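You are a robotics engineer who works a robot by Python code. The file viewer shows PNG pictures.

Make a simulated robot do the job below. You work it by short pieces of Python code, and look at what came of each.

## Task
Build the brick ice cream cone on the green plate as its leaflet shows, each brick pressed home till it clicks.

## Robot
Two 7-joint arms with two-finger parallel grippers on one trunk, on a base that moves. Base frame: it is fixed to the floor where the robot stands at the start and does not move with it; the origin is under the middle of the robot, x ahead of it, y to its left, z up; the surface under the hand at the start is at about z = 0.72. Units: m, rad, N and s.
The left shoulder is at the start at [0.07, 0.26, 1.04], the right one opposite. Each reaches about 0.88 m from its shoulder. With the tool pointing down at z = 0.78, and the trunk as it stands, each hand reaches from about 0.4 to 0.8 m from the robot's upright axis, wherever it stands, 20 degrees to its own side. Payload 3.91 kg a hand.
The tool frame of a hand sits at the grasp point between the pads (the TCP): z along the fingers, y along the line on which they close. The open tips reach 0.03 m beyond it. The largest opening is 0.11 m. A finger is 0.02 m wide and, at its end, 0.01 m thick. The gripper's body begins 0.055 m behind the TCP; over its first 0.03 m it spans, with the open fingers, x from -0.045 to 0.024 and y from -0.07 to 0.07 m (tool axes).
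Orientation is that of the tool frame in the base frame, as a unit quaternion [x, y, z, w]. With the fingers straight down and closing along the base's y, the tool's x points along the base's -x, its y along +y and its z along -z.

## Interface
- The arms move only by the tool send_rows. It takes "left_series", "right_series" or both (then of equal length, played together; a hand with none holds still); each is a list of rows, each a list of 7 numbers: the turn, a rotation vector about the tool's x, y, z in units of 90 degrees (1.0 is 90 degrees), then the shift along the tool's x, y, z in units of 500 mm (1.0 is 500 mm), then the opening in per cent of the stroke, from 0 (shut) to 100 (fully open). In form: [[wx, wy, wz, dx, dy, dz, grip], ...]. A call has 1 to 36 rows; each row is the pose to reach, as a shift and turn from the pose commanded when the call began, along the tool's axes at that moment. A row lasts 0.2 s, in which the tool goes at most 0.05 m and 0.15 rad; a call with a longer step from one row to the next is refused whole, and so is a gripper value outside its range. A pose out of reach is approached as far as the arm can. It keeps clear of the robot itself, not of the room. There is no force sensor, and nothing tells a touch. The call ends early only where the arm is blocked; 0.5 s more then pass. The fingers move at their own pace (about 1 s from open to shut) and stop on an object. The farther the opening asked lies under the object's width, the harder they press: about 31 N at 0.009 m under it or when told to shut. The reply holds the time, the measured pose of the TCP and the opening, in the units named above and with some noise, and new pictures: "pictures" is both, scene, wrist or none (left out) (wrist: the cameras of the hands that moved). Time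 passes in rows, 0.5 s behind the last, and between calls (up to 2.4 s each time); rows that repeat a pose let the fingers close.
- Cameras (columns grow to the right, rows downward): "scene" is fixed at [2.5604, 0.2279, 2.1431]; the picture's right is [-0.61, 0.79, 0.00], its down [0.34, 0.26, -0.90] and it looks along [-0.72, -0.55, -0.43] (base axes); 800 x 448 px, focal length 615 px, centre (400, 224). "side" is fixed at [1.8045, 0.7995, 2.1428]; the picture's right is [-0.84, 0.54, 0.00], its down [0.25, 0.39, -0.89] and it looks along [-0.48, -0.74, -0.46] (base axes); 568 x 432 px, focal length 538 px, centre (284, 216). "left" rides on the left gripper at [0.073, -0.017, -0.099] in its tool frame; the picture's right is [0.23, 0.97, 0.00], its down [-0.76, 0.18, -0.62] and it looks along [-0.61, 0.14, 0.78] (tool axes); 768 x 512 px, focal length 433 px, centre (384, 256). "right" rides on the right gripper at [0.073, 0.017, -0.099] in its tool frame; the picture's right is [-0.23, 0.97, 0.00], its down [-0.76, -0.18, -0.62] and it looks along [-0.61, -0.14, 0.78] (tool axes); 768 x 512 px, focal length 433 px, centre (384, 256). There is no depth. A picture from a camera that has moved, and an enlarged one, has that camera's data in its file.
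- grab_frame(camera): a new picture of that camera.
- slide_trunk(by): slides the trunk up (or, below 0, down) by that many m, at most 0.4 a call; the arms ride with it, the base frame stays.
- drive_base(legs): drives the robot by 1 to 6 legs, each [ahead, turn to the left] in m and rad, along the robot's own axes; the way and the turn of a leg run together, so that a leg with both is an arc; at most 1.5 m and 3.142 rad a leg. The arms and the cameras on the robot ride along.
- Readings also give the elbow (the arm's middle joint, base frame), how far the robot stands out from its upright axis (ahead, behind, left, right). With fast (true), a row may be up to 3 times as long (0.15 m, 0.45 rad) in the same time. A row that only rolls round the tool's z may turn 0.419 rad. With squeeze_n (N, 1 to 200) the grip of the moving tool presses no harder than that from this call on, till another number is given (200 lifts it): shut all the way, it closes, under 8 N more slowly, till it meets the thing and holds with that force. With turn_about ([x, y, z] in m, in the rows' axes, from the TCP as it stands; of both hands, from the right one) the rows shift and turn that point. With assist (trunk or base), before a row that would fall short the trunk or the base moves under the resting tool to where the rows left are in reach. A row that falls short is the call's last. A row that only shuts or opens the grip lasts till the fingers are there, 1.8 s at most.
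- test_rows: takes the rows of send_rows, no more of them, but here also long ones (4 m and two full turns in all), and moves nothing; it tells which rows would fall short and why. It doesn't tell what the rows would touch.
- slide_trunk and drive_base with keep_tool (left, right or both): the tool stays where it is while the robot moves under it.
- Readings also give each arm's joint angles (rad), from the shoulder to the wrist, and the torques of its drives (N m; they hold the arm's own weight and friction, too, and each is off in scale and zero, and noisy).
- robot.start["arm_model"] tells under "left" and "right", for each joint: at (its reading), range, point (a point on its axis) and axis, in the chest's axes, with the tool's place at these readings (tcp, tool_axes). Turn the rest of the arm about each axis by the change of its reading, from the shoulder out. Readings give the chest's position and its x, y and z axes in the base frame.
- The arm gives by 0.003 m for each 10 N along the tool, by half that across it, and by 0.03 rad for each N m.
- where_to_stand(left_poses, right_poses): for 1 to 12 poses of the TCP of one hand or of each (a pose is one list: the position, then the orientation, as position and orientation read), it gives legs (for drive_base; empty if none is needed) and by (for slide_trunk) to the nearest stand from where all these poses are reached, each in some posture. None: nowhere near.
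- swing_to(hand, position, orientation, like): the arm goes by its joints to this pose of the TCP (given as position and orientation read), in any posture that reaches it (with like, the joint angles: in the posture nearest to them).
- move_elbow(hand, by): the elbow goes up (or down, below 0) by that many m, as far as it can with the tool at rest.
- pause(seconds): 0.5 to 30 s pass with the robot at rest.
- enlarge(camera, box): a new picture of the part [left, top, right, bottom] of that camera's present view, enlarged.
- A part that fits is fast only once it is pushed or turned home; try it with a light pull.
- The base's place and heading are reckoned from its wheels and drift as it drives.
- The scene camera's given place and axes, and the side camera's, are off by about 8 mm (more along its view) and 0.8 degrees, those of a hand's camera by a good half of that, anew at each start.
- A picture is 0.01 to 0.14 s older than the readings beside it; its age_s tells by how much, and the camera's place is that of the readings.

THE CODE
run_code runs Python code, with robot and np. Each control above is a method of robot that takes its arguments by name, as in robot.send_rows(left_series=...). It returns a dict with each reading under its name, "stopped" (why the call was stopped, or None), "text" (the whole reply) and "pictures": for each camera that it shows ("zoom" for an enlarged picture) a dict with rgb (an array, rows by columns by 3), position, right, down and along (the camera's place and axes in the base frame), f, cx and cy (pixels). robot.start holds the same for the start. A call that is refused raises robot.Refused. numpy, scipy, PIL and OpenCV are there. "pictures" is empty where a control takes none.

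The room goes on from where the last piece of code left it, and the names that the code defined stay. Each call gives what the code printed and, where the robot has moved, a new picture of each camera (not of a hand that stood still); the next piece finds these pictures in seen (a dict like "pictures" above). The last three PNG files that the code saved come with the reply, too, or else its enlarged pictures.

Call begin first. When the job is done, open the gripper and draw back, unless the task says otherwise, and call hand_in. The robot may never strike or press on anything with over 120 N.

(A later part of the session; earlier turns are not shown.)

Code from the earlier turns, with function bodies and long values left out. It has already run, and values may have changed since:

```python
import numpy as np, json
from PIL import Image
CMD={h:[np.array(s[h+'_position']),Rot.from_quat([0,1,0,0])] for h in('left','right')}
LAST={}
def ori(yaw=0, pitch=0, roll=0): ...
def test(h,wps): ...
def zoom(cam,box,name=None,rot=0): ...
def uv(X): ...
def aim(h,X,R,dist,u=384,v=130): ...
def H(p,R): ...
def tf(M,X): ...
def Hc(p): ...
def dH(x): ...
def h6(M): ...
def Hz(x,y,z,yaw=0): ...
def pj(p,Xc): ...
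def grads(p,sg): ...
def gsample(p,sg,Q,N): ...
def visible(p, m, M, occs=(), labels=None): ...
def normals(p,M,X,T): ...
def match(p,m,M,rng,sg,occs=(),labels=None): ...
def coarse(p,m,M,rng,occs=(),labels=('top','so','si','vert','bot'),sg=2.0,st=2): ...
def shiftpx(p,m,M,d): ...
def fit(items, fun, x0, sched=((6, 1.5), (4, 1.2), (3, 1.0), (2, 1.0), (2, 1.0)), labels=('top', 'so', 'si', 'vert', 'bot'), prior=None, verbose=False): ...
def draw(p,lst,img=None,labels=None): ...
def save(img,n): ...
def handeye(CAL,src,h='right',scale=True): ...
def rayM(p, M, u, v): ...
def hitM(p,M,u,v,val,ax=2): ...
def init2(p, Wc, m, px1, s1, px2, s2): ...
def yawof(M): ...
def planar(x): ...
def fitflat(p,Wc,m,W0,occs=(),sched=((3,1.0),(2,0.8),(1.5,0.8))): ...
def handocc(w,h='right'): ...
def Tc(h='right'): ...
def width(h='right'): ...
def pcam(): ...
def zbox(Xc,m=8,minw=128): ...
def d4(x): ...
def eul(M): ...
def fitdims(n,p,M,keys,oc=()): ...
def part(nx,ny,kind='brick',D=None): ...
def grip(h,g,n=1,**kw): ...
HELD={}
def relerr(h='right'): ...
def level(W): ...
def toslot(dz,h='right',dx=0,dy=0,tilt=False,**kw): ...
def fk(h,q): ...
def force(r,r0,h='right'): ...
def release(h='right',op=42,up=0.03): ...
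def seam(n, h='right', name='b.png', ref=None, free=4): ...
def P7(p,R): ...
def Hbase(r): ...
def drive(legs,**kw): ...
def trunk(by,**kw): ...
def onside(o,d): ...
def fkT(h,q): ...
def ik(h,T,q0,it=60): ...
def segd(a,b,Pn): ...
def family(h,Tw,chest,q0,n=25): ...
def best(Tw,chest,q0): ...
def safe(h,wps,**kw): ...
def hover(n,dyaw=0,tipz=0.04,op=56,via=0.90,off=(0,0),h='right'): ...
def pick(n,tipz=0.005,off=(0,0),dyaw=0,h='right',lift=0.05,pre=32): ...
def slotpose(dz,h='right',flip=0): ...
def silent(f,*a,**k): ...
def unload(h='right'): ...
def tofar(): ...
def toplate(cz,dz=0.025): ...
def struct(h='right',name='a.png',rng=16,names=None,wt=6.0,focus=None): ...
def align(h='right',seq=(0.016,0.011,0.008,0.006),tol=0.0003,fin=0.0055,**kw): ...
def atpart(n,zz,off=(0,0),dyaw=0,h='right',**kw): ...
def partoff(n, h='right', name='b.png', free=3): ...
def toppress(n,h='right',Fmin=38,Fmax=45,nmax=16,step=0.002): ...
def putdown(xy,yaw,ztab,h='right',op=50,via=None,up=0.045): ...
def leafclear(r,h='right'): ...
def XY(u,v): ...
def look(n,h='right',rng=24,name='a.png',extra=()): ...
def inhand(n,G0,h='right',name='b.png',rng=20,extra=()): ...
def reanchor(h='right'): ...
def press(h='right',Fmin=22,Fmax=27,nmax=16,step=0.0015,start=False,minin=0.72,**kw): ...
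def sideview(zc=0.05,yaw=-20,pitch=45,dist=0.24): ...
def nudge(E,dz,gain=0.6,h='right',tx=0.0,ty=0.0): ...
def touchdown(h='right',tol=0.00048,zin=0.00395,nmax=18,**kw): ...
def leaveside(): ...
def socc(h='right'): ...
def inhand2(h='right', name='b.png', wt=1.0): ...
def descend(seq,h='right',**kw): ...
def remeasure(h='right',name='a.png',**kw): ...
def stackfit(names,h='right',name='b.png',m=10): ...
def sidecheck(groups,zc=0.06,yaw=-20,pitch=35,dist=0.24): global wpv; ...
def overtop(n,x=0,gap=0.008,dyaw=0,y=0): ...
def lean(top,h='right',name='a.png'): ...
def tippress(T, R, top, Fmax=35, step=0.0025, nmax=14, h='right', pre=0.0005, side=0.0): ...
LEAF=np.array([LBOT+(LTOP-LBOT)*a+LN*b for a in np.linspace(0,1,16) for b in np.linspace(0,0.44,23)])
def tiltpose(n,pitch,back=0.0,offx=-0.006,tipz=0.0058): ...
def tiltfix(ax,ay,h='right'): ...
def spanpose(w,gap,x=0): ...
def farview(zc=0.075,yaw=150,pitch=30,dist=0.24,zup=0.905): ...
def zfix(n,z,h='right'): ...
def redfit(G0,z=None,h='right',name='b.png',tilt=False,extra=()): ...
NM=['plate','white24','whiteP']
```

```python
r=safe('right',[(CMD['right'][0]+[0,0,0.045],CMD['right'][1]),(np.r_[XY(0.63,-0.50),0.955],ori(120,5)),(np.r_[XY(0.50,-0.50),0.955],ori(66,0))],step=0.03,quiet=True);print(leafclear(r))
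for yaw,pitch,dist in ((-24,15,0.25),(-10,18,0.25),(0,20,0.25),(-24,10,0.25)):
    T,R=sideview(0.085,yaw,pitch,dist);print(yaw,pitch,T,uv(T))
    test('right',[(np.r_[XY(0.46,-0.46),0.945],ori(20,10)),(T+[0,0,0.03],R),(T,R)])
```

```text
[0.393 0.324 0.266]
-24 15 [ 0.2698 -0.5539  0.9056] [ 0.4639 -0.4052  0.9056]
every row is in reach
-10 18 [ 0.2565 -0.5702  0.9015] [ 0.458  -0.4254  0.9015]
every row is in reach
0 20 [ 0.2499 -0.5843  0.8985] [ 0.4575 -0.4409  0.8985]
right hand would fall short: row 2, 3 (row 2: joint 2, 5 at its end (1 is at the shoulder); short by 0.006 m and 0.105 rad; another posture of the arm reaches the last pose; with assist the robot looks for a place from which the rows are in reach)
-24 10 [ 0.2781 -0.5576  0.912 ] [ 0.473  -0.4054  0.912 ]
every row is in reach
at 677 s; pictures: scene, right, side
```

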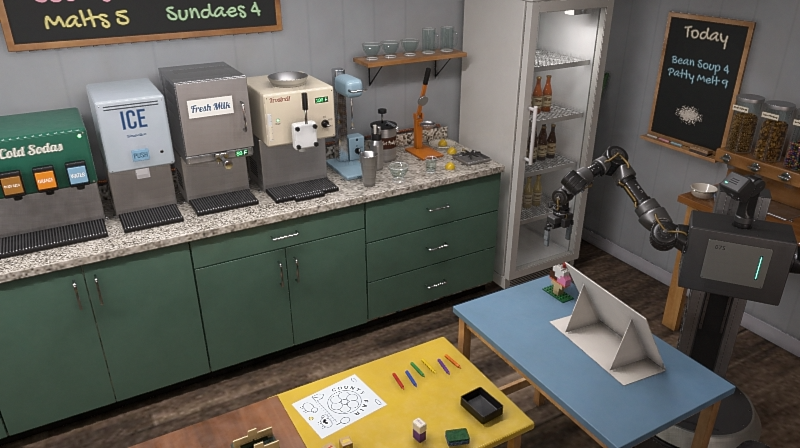

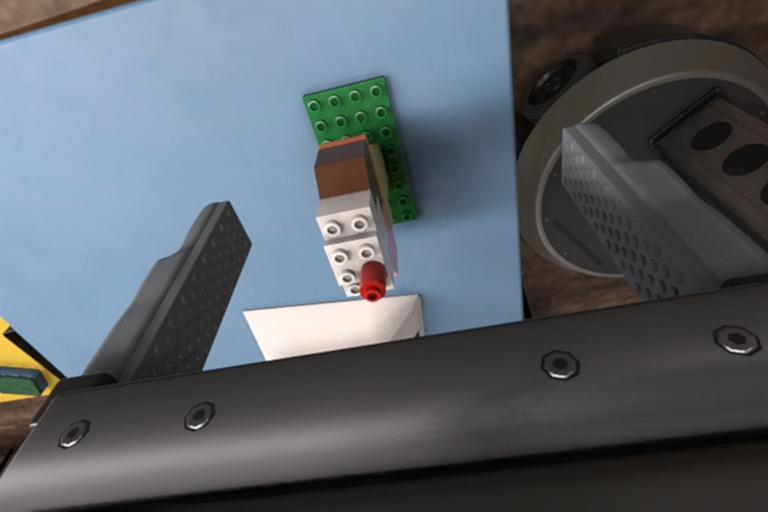

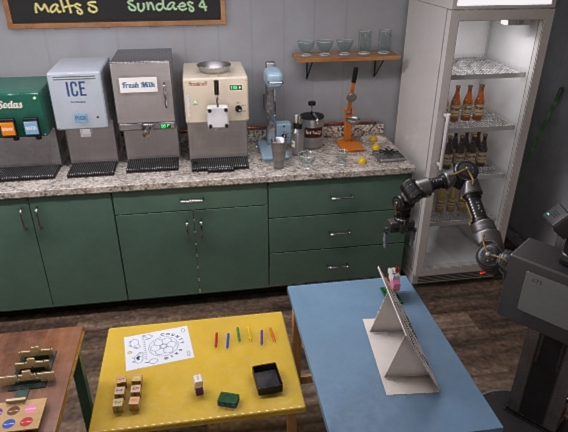

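```python
T,R=sideview(0.085,-24,15,0.25)
r=safe('right',[(np.r_[XY(0.46,-0.46),0.945],ori(20,10)),(T+[0,0,0.03],R),(T,R)],step=0.03,hold=2);print(leafclear(r),np.round(r['right_joint angles'],2))
struct(rng=24,wt=0,name=None)
stackfit(['plate','tanA','tanB','tan24','orange'],name='a.png')
stackfit(['white22','white24','whiteP','red'],name='b.png')
p=stackfit(['orange','brown23','pink23','white22','brownS','pinkS','white24'],name='c.png')
```

```text
right t=680.6 pos [ 0.2693 -0.5541  0.9073] err(mm) [-0.4544 -0.1661  1.6617] rot err(deg) [-0.1  -0.14 -0.23] w 0.1096 stopped None
[0.393 0.307 0.199] [ 1.14  2.56 -1.06  2.51 -1.22  0.24  2.35]
 struct: shift [-2. -2.] {'n': 2628, 'inl': 0.8, 'mad': 0.43} at [ 0.3353 -0.5965  0.7174] eul [ 0.16  0.18 66.  ]
{'n': 1765, 'inl': 0.88, 'mad': 0.29} (dx mm, dz mm, lean deg) vs plate {'tanA': (0.06, -0.37, 2.3), 'tanB': (0.93, -0.96, 1.95), 'tan24': (0.12, 0.17, 0.23), 'orange': (0.2, -0.07, 0.46)}
{'n': 863, 'inl': 0.78, 'mad': 0.4} (dx mm, dz mm, lean deg) vs white22 {'white24': (0.12, 0.22, 0.14), 'whiteP': (0.29, 0.28, -0.01), 'red': (0.21, 0.33, -0.02)}
{'n': 1276, 'inl': 0.9, 'mad': 0.31} (dx mm, dz mm, lean deg) vs orange {'brown23': (0.34, -0.17, -0.37), 'pink23': (-0.12, -0.32, -0.17), 'white22': (-0.17, -0.35, -0.51), 'brownS': (0.22, -0.12, -0.04), 'pinkS': (-0.22, 0.18, 0.23), 'white24': (-0.22, -0.13, -0.43)}
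at 681 s; pictures: scene, right, side, a.png, b.png, c.png
```

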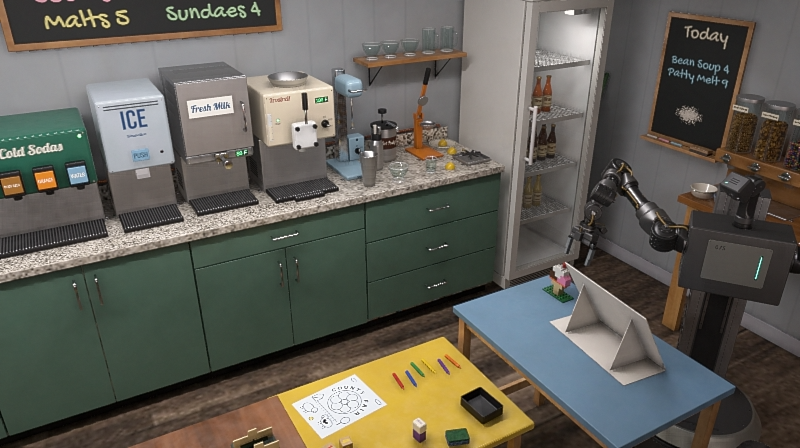

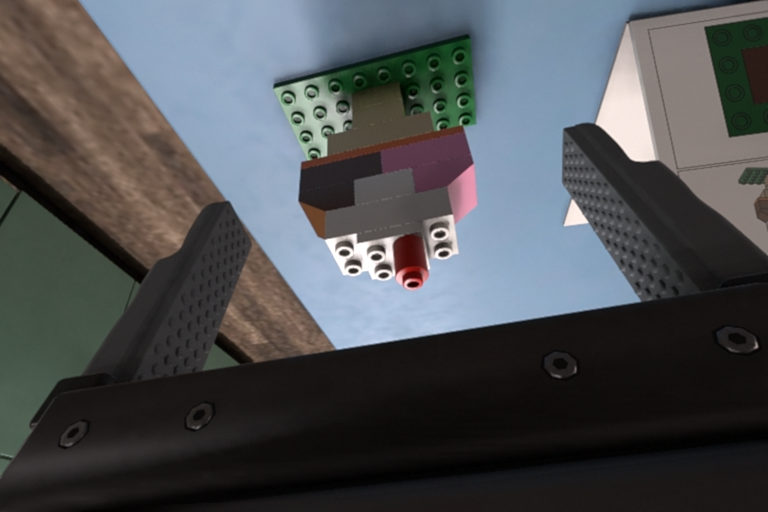

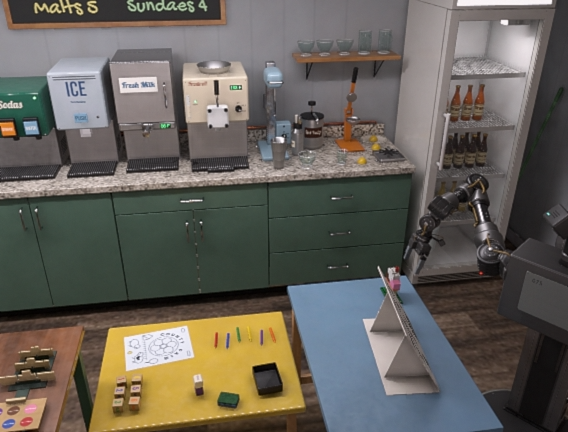

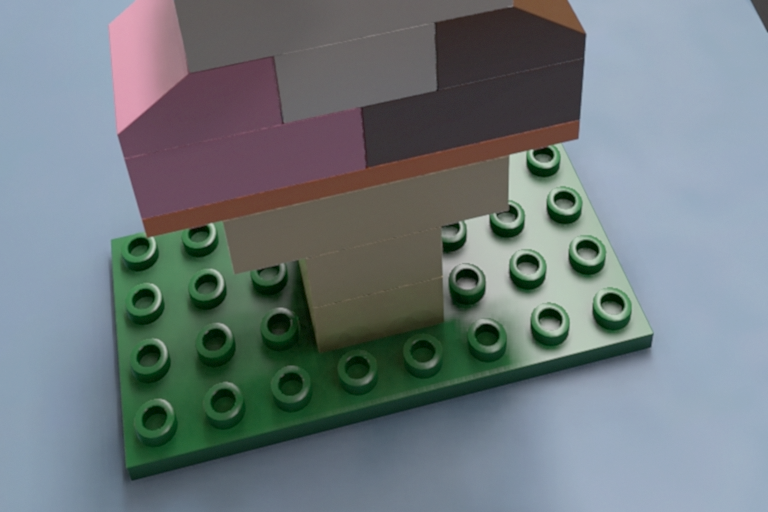

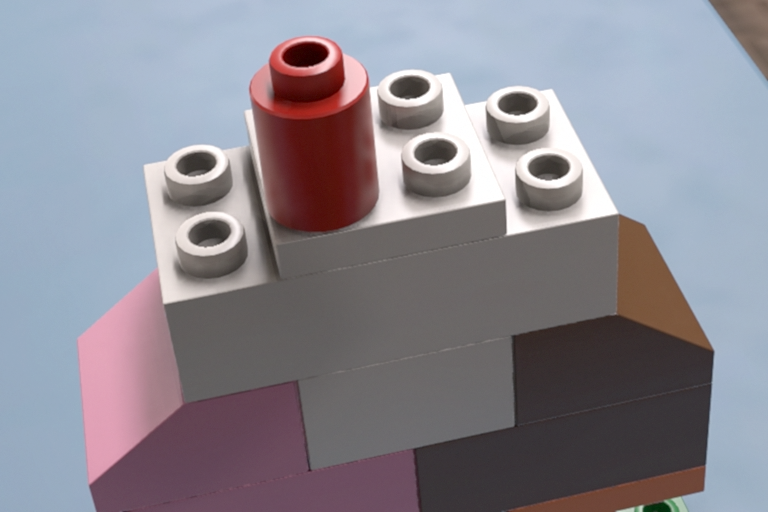

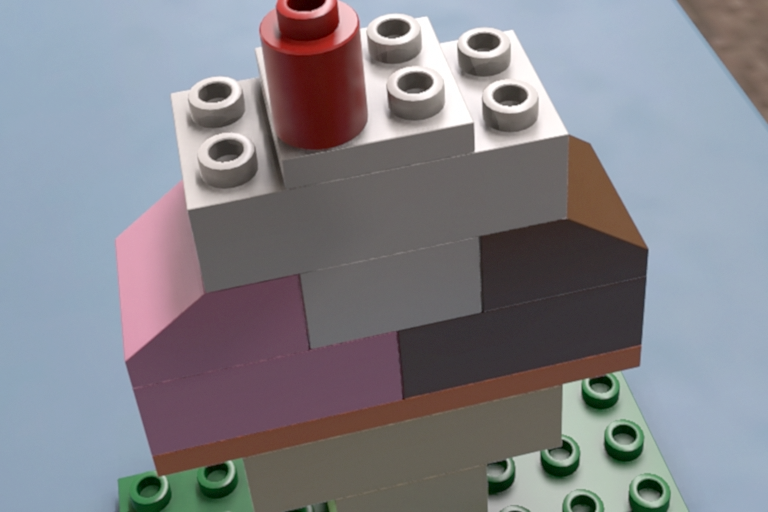

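```python
r=safe('right',[(CMD['right'][0]+[0,0,0.05],CMD['right'][1])],step=0.025,quiet=True)
C=LEAF.mean(0);print(C,uv(C),uv(LEAF.min(0)),LEAF[:,2].min(),LEAF[:,2].max())
uvs=np.array([uv(x) for x in LEAF]);print(uvs.min(0),uvs.max(0))
tgt=np.r_[XY(0.60,-0.09),0.855]
for yaw,pitch,dist in ((15,25,0.42),(25,25,0.42),(25,35,0.42),(35,30,0.45),(10,15,0.40)):
    R=ori(yaw,pitch);T=aim('right',tgt,R,dist,384,170);print(yaw,pitch,T,uv(T))
    test('right',[(np.r_[XY(0.45,-0.38),0.98],ori(0,15)),(T,R)])
```

```text
[ 0.557  -0.2916  0.857 ] [ 0.6265 -0.0519  0.857 ] [ 0.5533 -0.3326  0.722 ] 0.722 0.992
[ 0.5232 -0.2794  0.722 ] [0.7297 0.1756 0.992 ]
15 25 [ 0.2983 -0.3472  1.055 ] [ 0.4098 -0.2038  1.055 ]
right hand would fall short: row 2 (row 2: joint 2, 4 at its end (1 is at the shoulder); short by 0.177 m and 0.297 rad; the last pose is in reach with the trunk moved by -0.1 m; with assist the robot looks for a place from which the rows are in reach)
25 25 [ 0.307  -0.3848  1.055 ] [ 0.4325 -0.235   1.055 ]
right hand would fall short: row 2 (row 2: joint 2, 4 at its end (1 is at the shoulder); short by 0.134 m and 0.384 rad; the last pose is in reach with the trunk moved by -0.05 m; with assist the robot looks for a place from which the rows are in reach)
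25 35 [ 0.2786 -0.3981  1.0138] [ 0.4114 -0.2583  1.0138]
right hand would fall short: row 2 (row 2: joint 2, 4 at its end (1 is at the shoulder); short by 0.116 m and 0.489 rad; the last pose is in reach with the trunk moved by -0.1 m; with assist the robot looks for a place from which the rows are in reach)
35 30 [ 0.2863 -0.4416  1.0515] [ 0.4355 -0.2954  1.0515]
every row is in reach
10 15 [ 0.3473 -0.3211  1.0753] [ 0.4448 -0.1607  1.0753]
right hand would fall short: row 2 (row 2: joint 2, 4 at its end (1 is at the shoulder); short by 0.216 m and 0.157 rad; the last pose is in reach with the trunk moved by -0.05 m; with assist the robot looks for a place from which the rows are in reach)
at 681 s; pictures: scene, right, side
```

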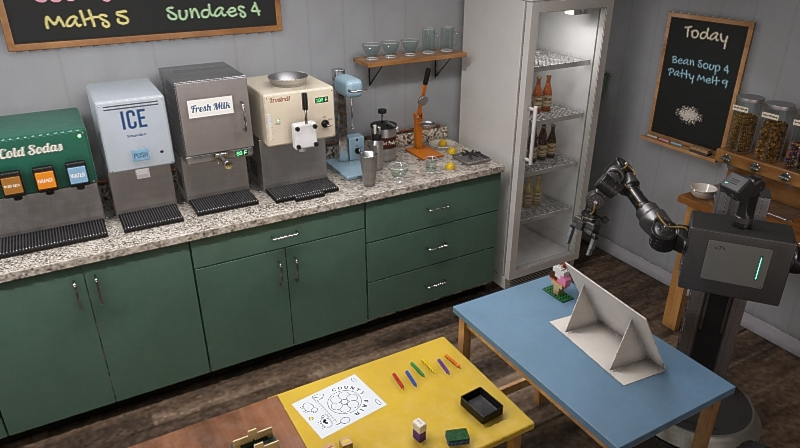

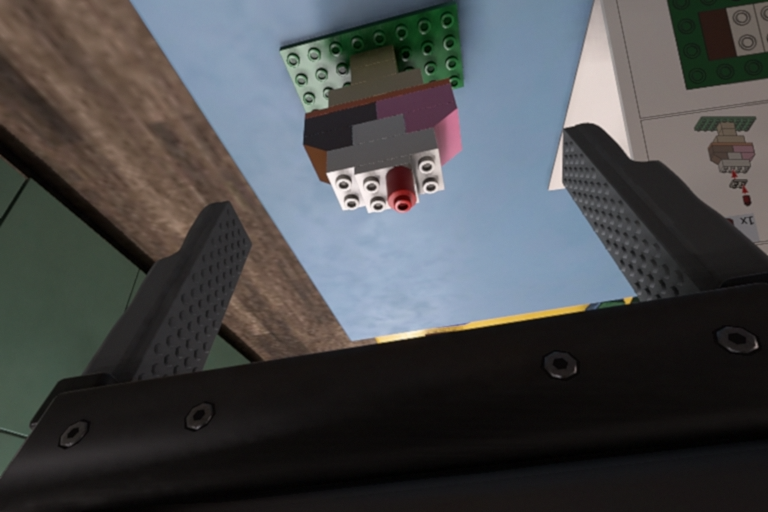

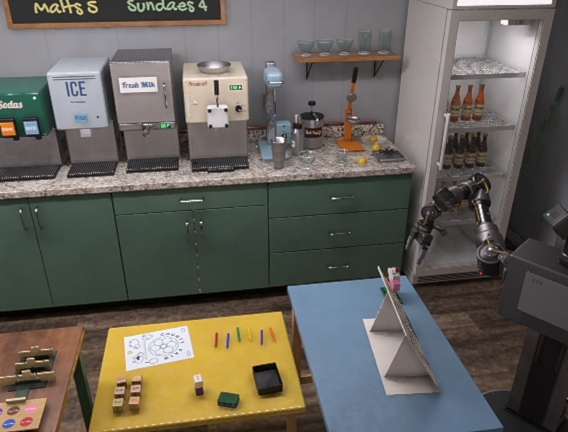

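```python
R=ori(35,30);T=aim('right',tgt,R,0.45,384,170)
r=safe('right',[(np.r_[XY(0.45,-0.38),0.98],ori(0,15)),(T,R)],step=0.025,hold=2);print(leafclear(r),np.round(r['right_joint angles'],2))
q=zoom('right',[200,0,600,330]);Image.fromarray(np.rot90(q['rgb'],2)).save('a.png')
```

```text
right t=683.8 pos [ 0.2868 -0.442   1.0523] err(mm) [ 0.4898 -0.3875  0.8256] rot err(deg) [-0.11 -0.26 -0.6 ] w 0.1096 stopped None
[0.393 0.384 0.243] [ 1.3   2.53 -0.44  2.47 -1.23  0.99  1.72]
at 684 s; pictures: scene, right, side, a.png
```

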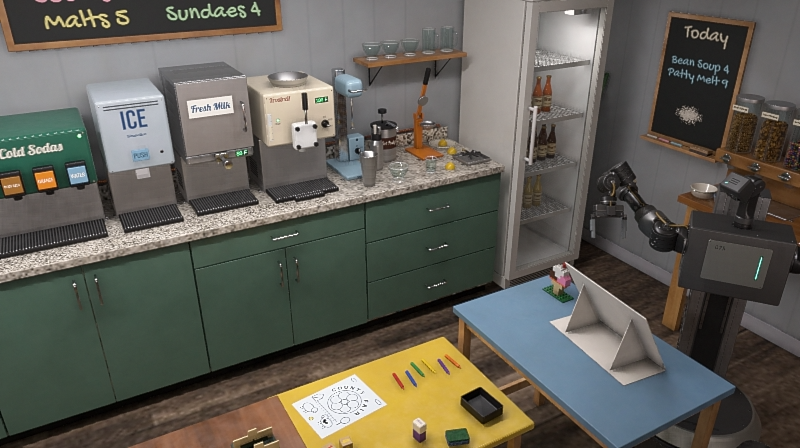

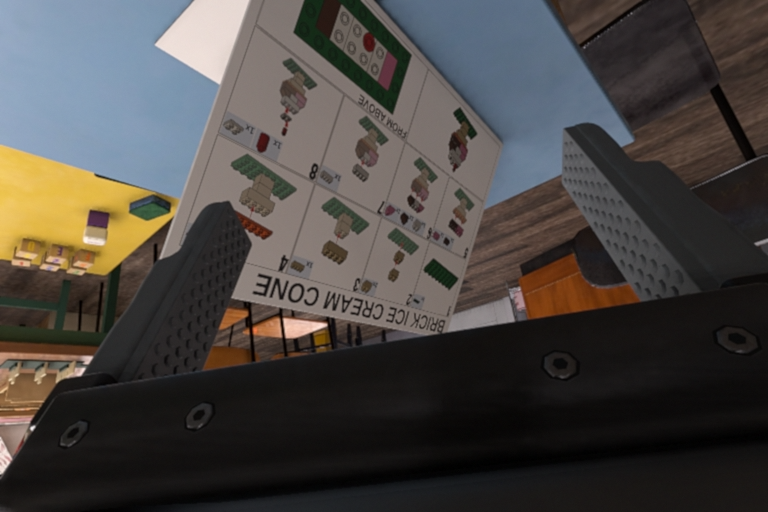

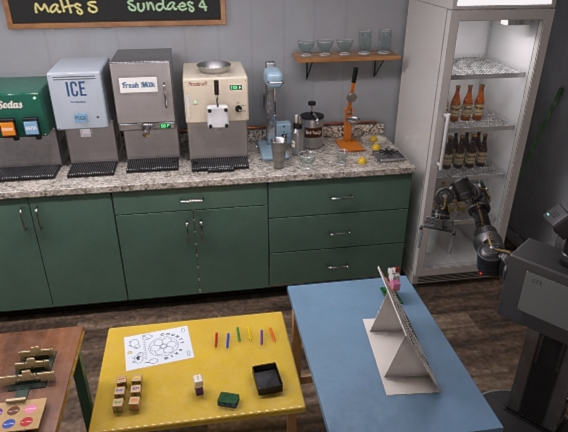

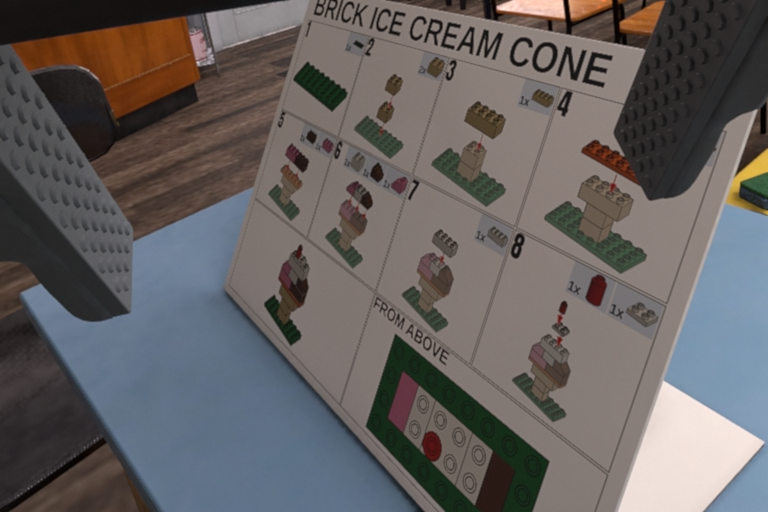

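```python
r=robot.pause(seconds=3)
print(r['right_width'],r['left_width'])
zoom('scene',[470,235,680,375],'a.png');zoom('side',[330,240,470,346],'b.png')
```

```text
0.1096 0.11
at 687 s; pictures: scene, side, a.png, b.png
```

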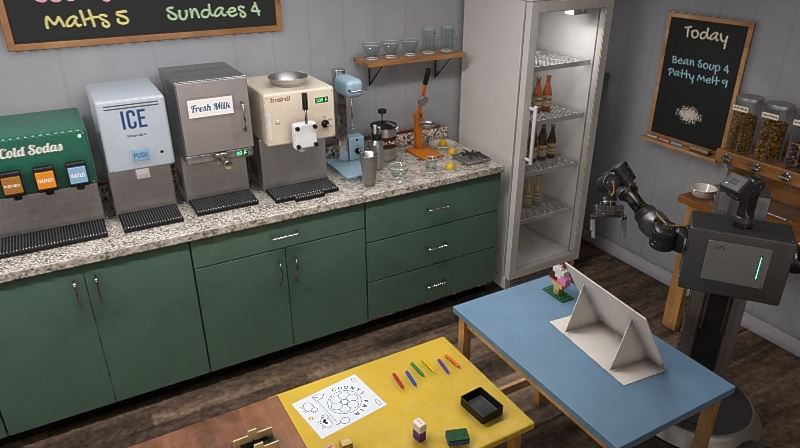

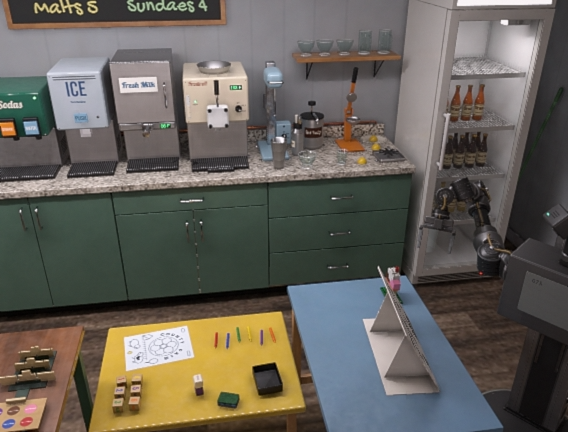

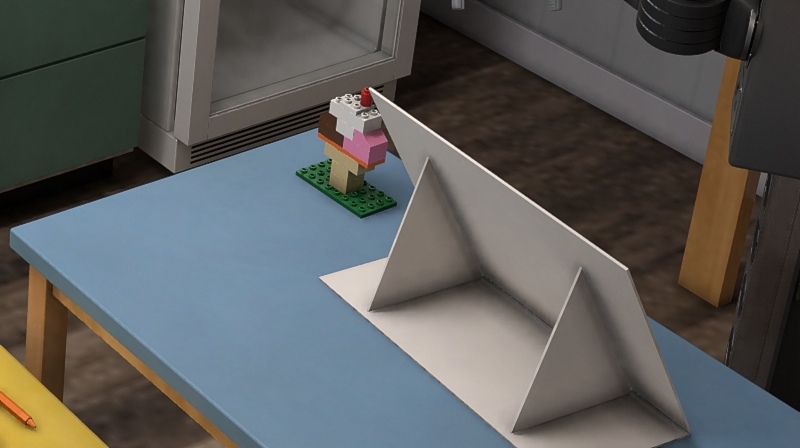

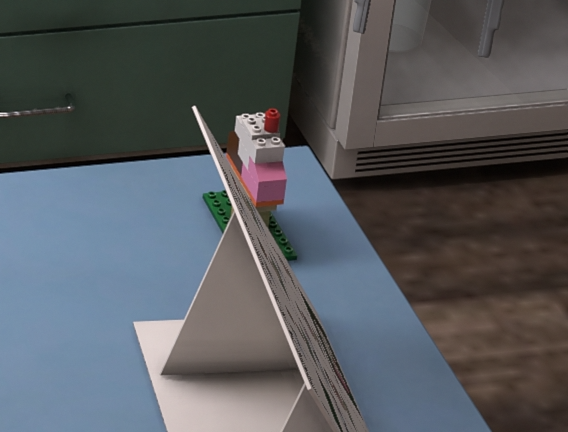

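Request:
hand_in()

```text
Handed in.
```

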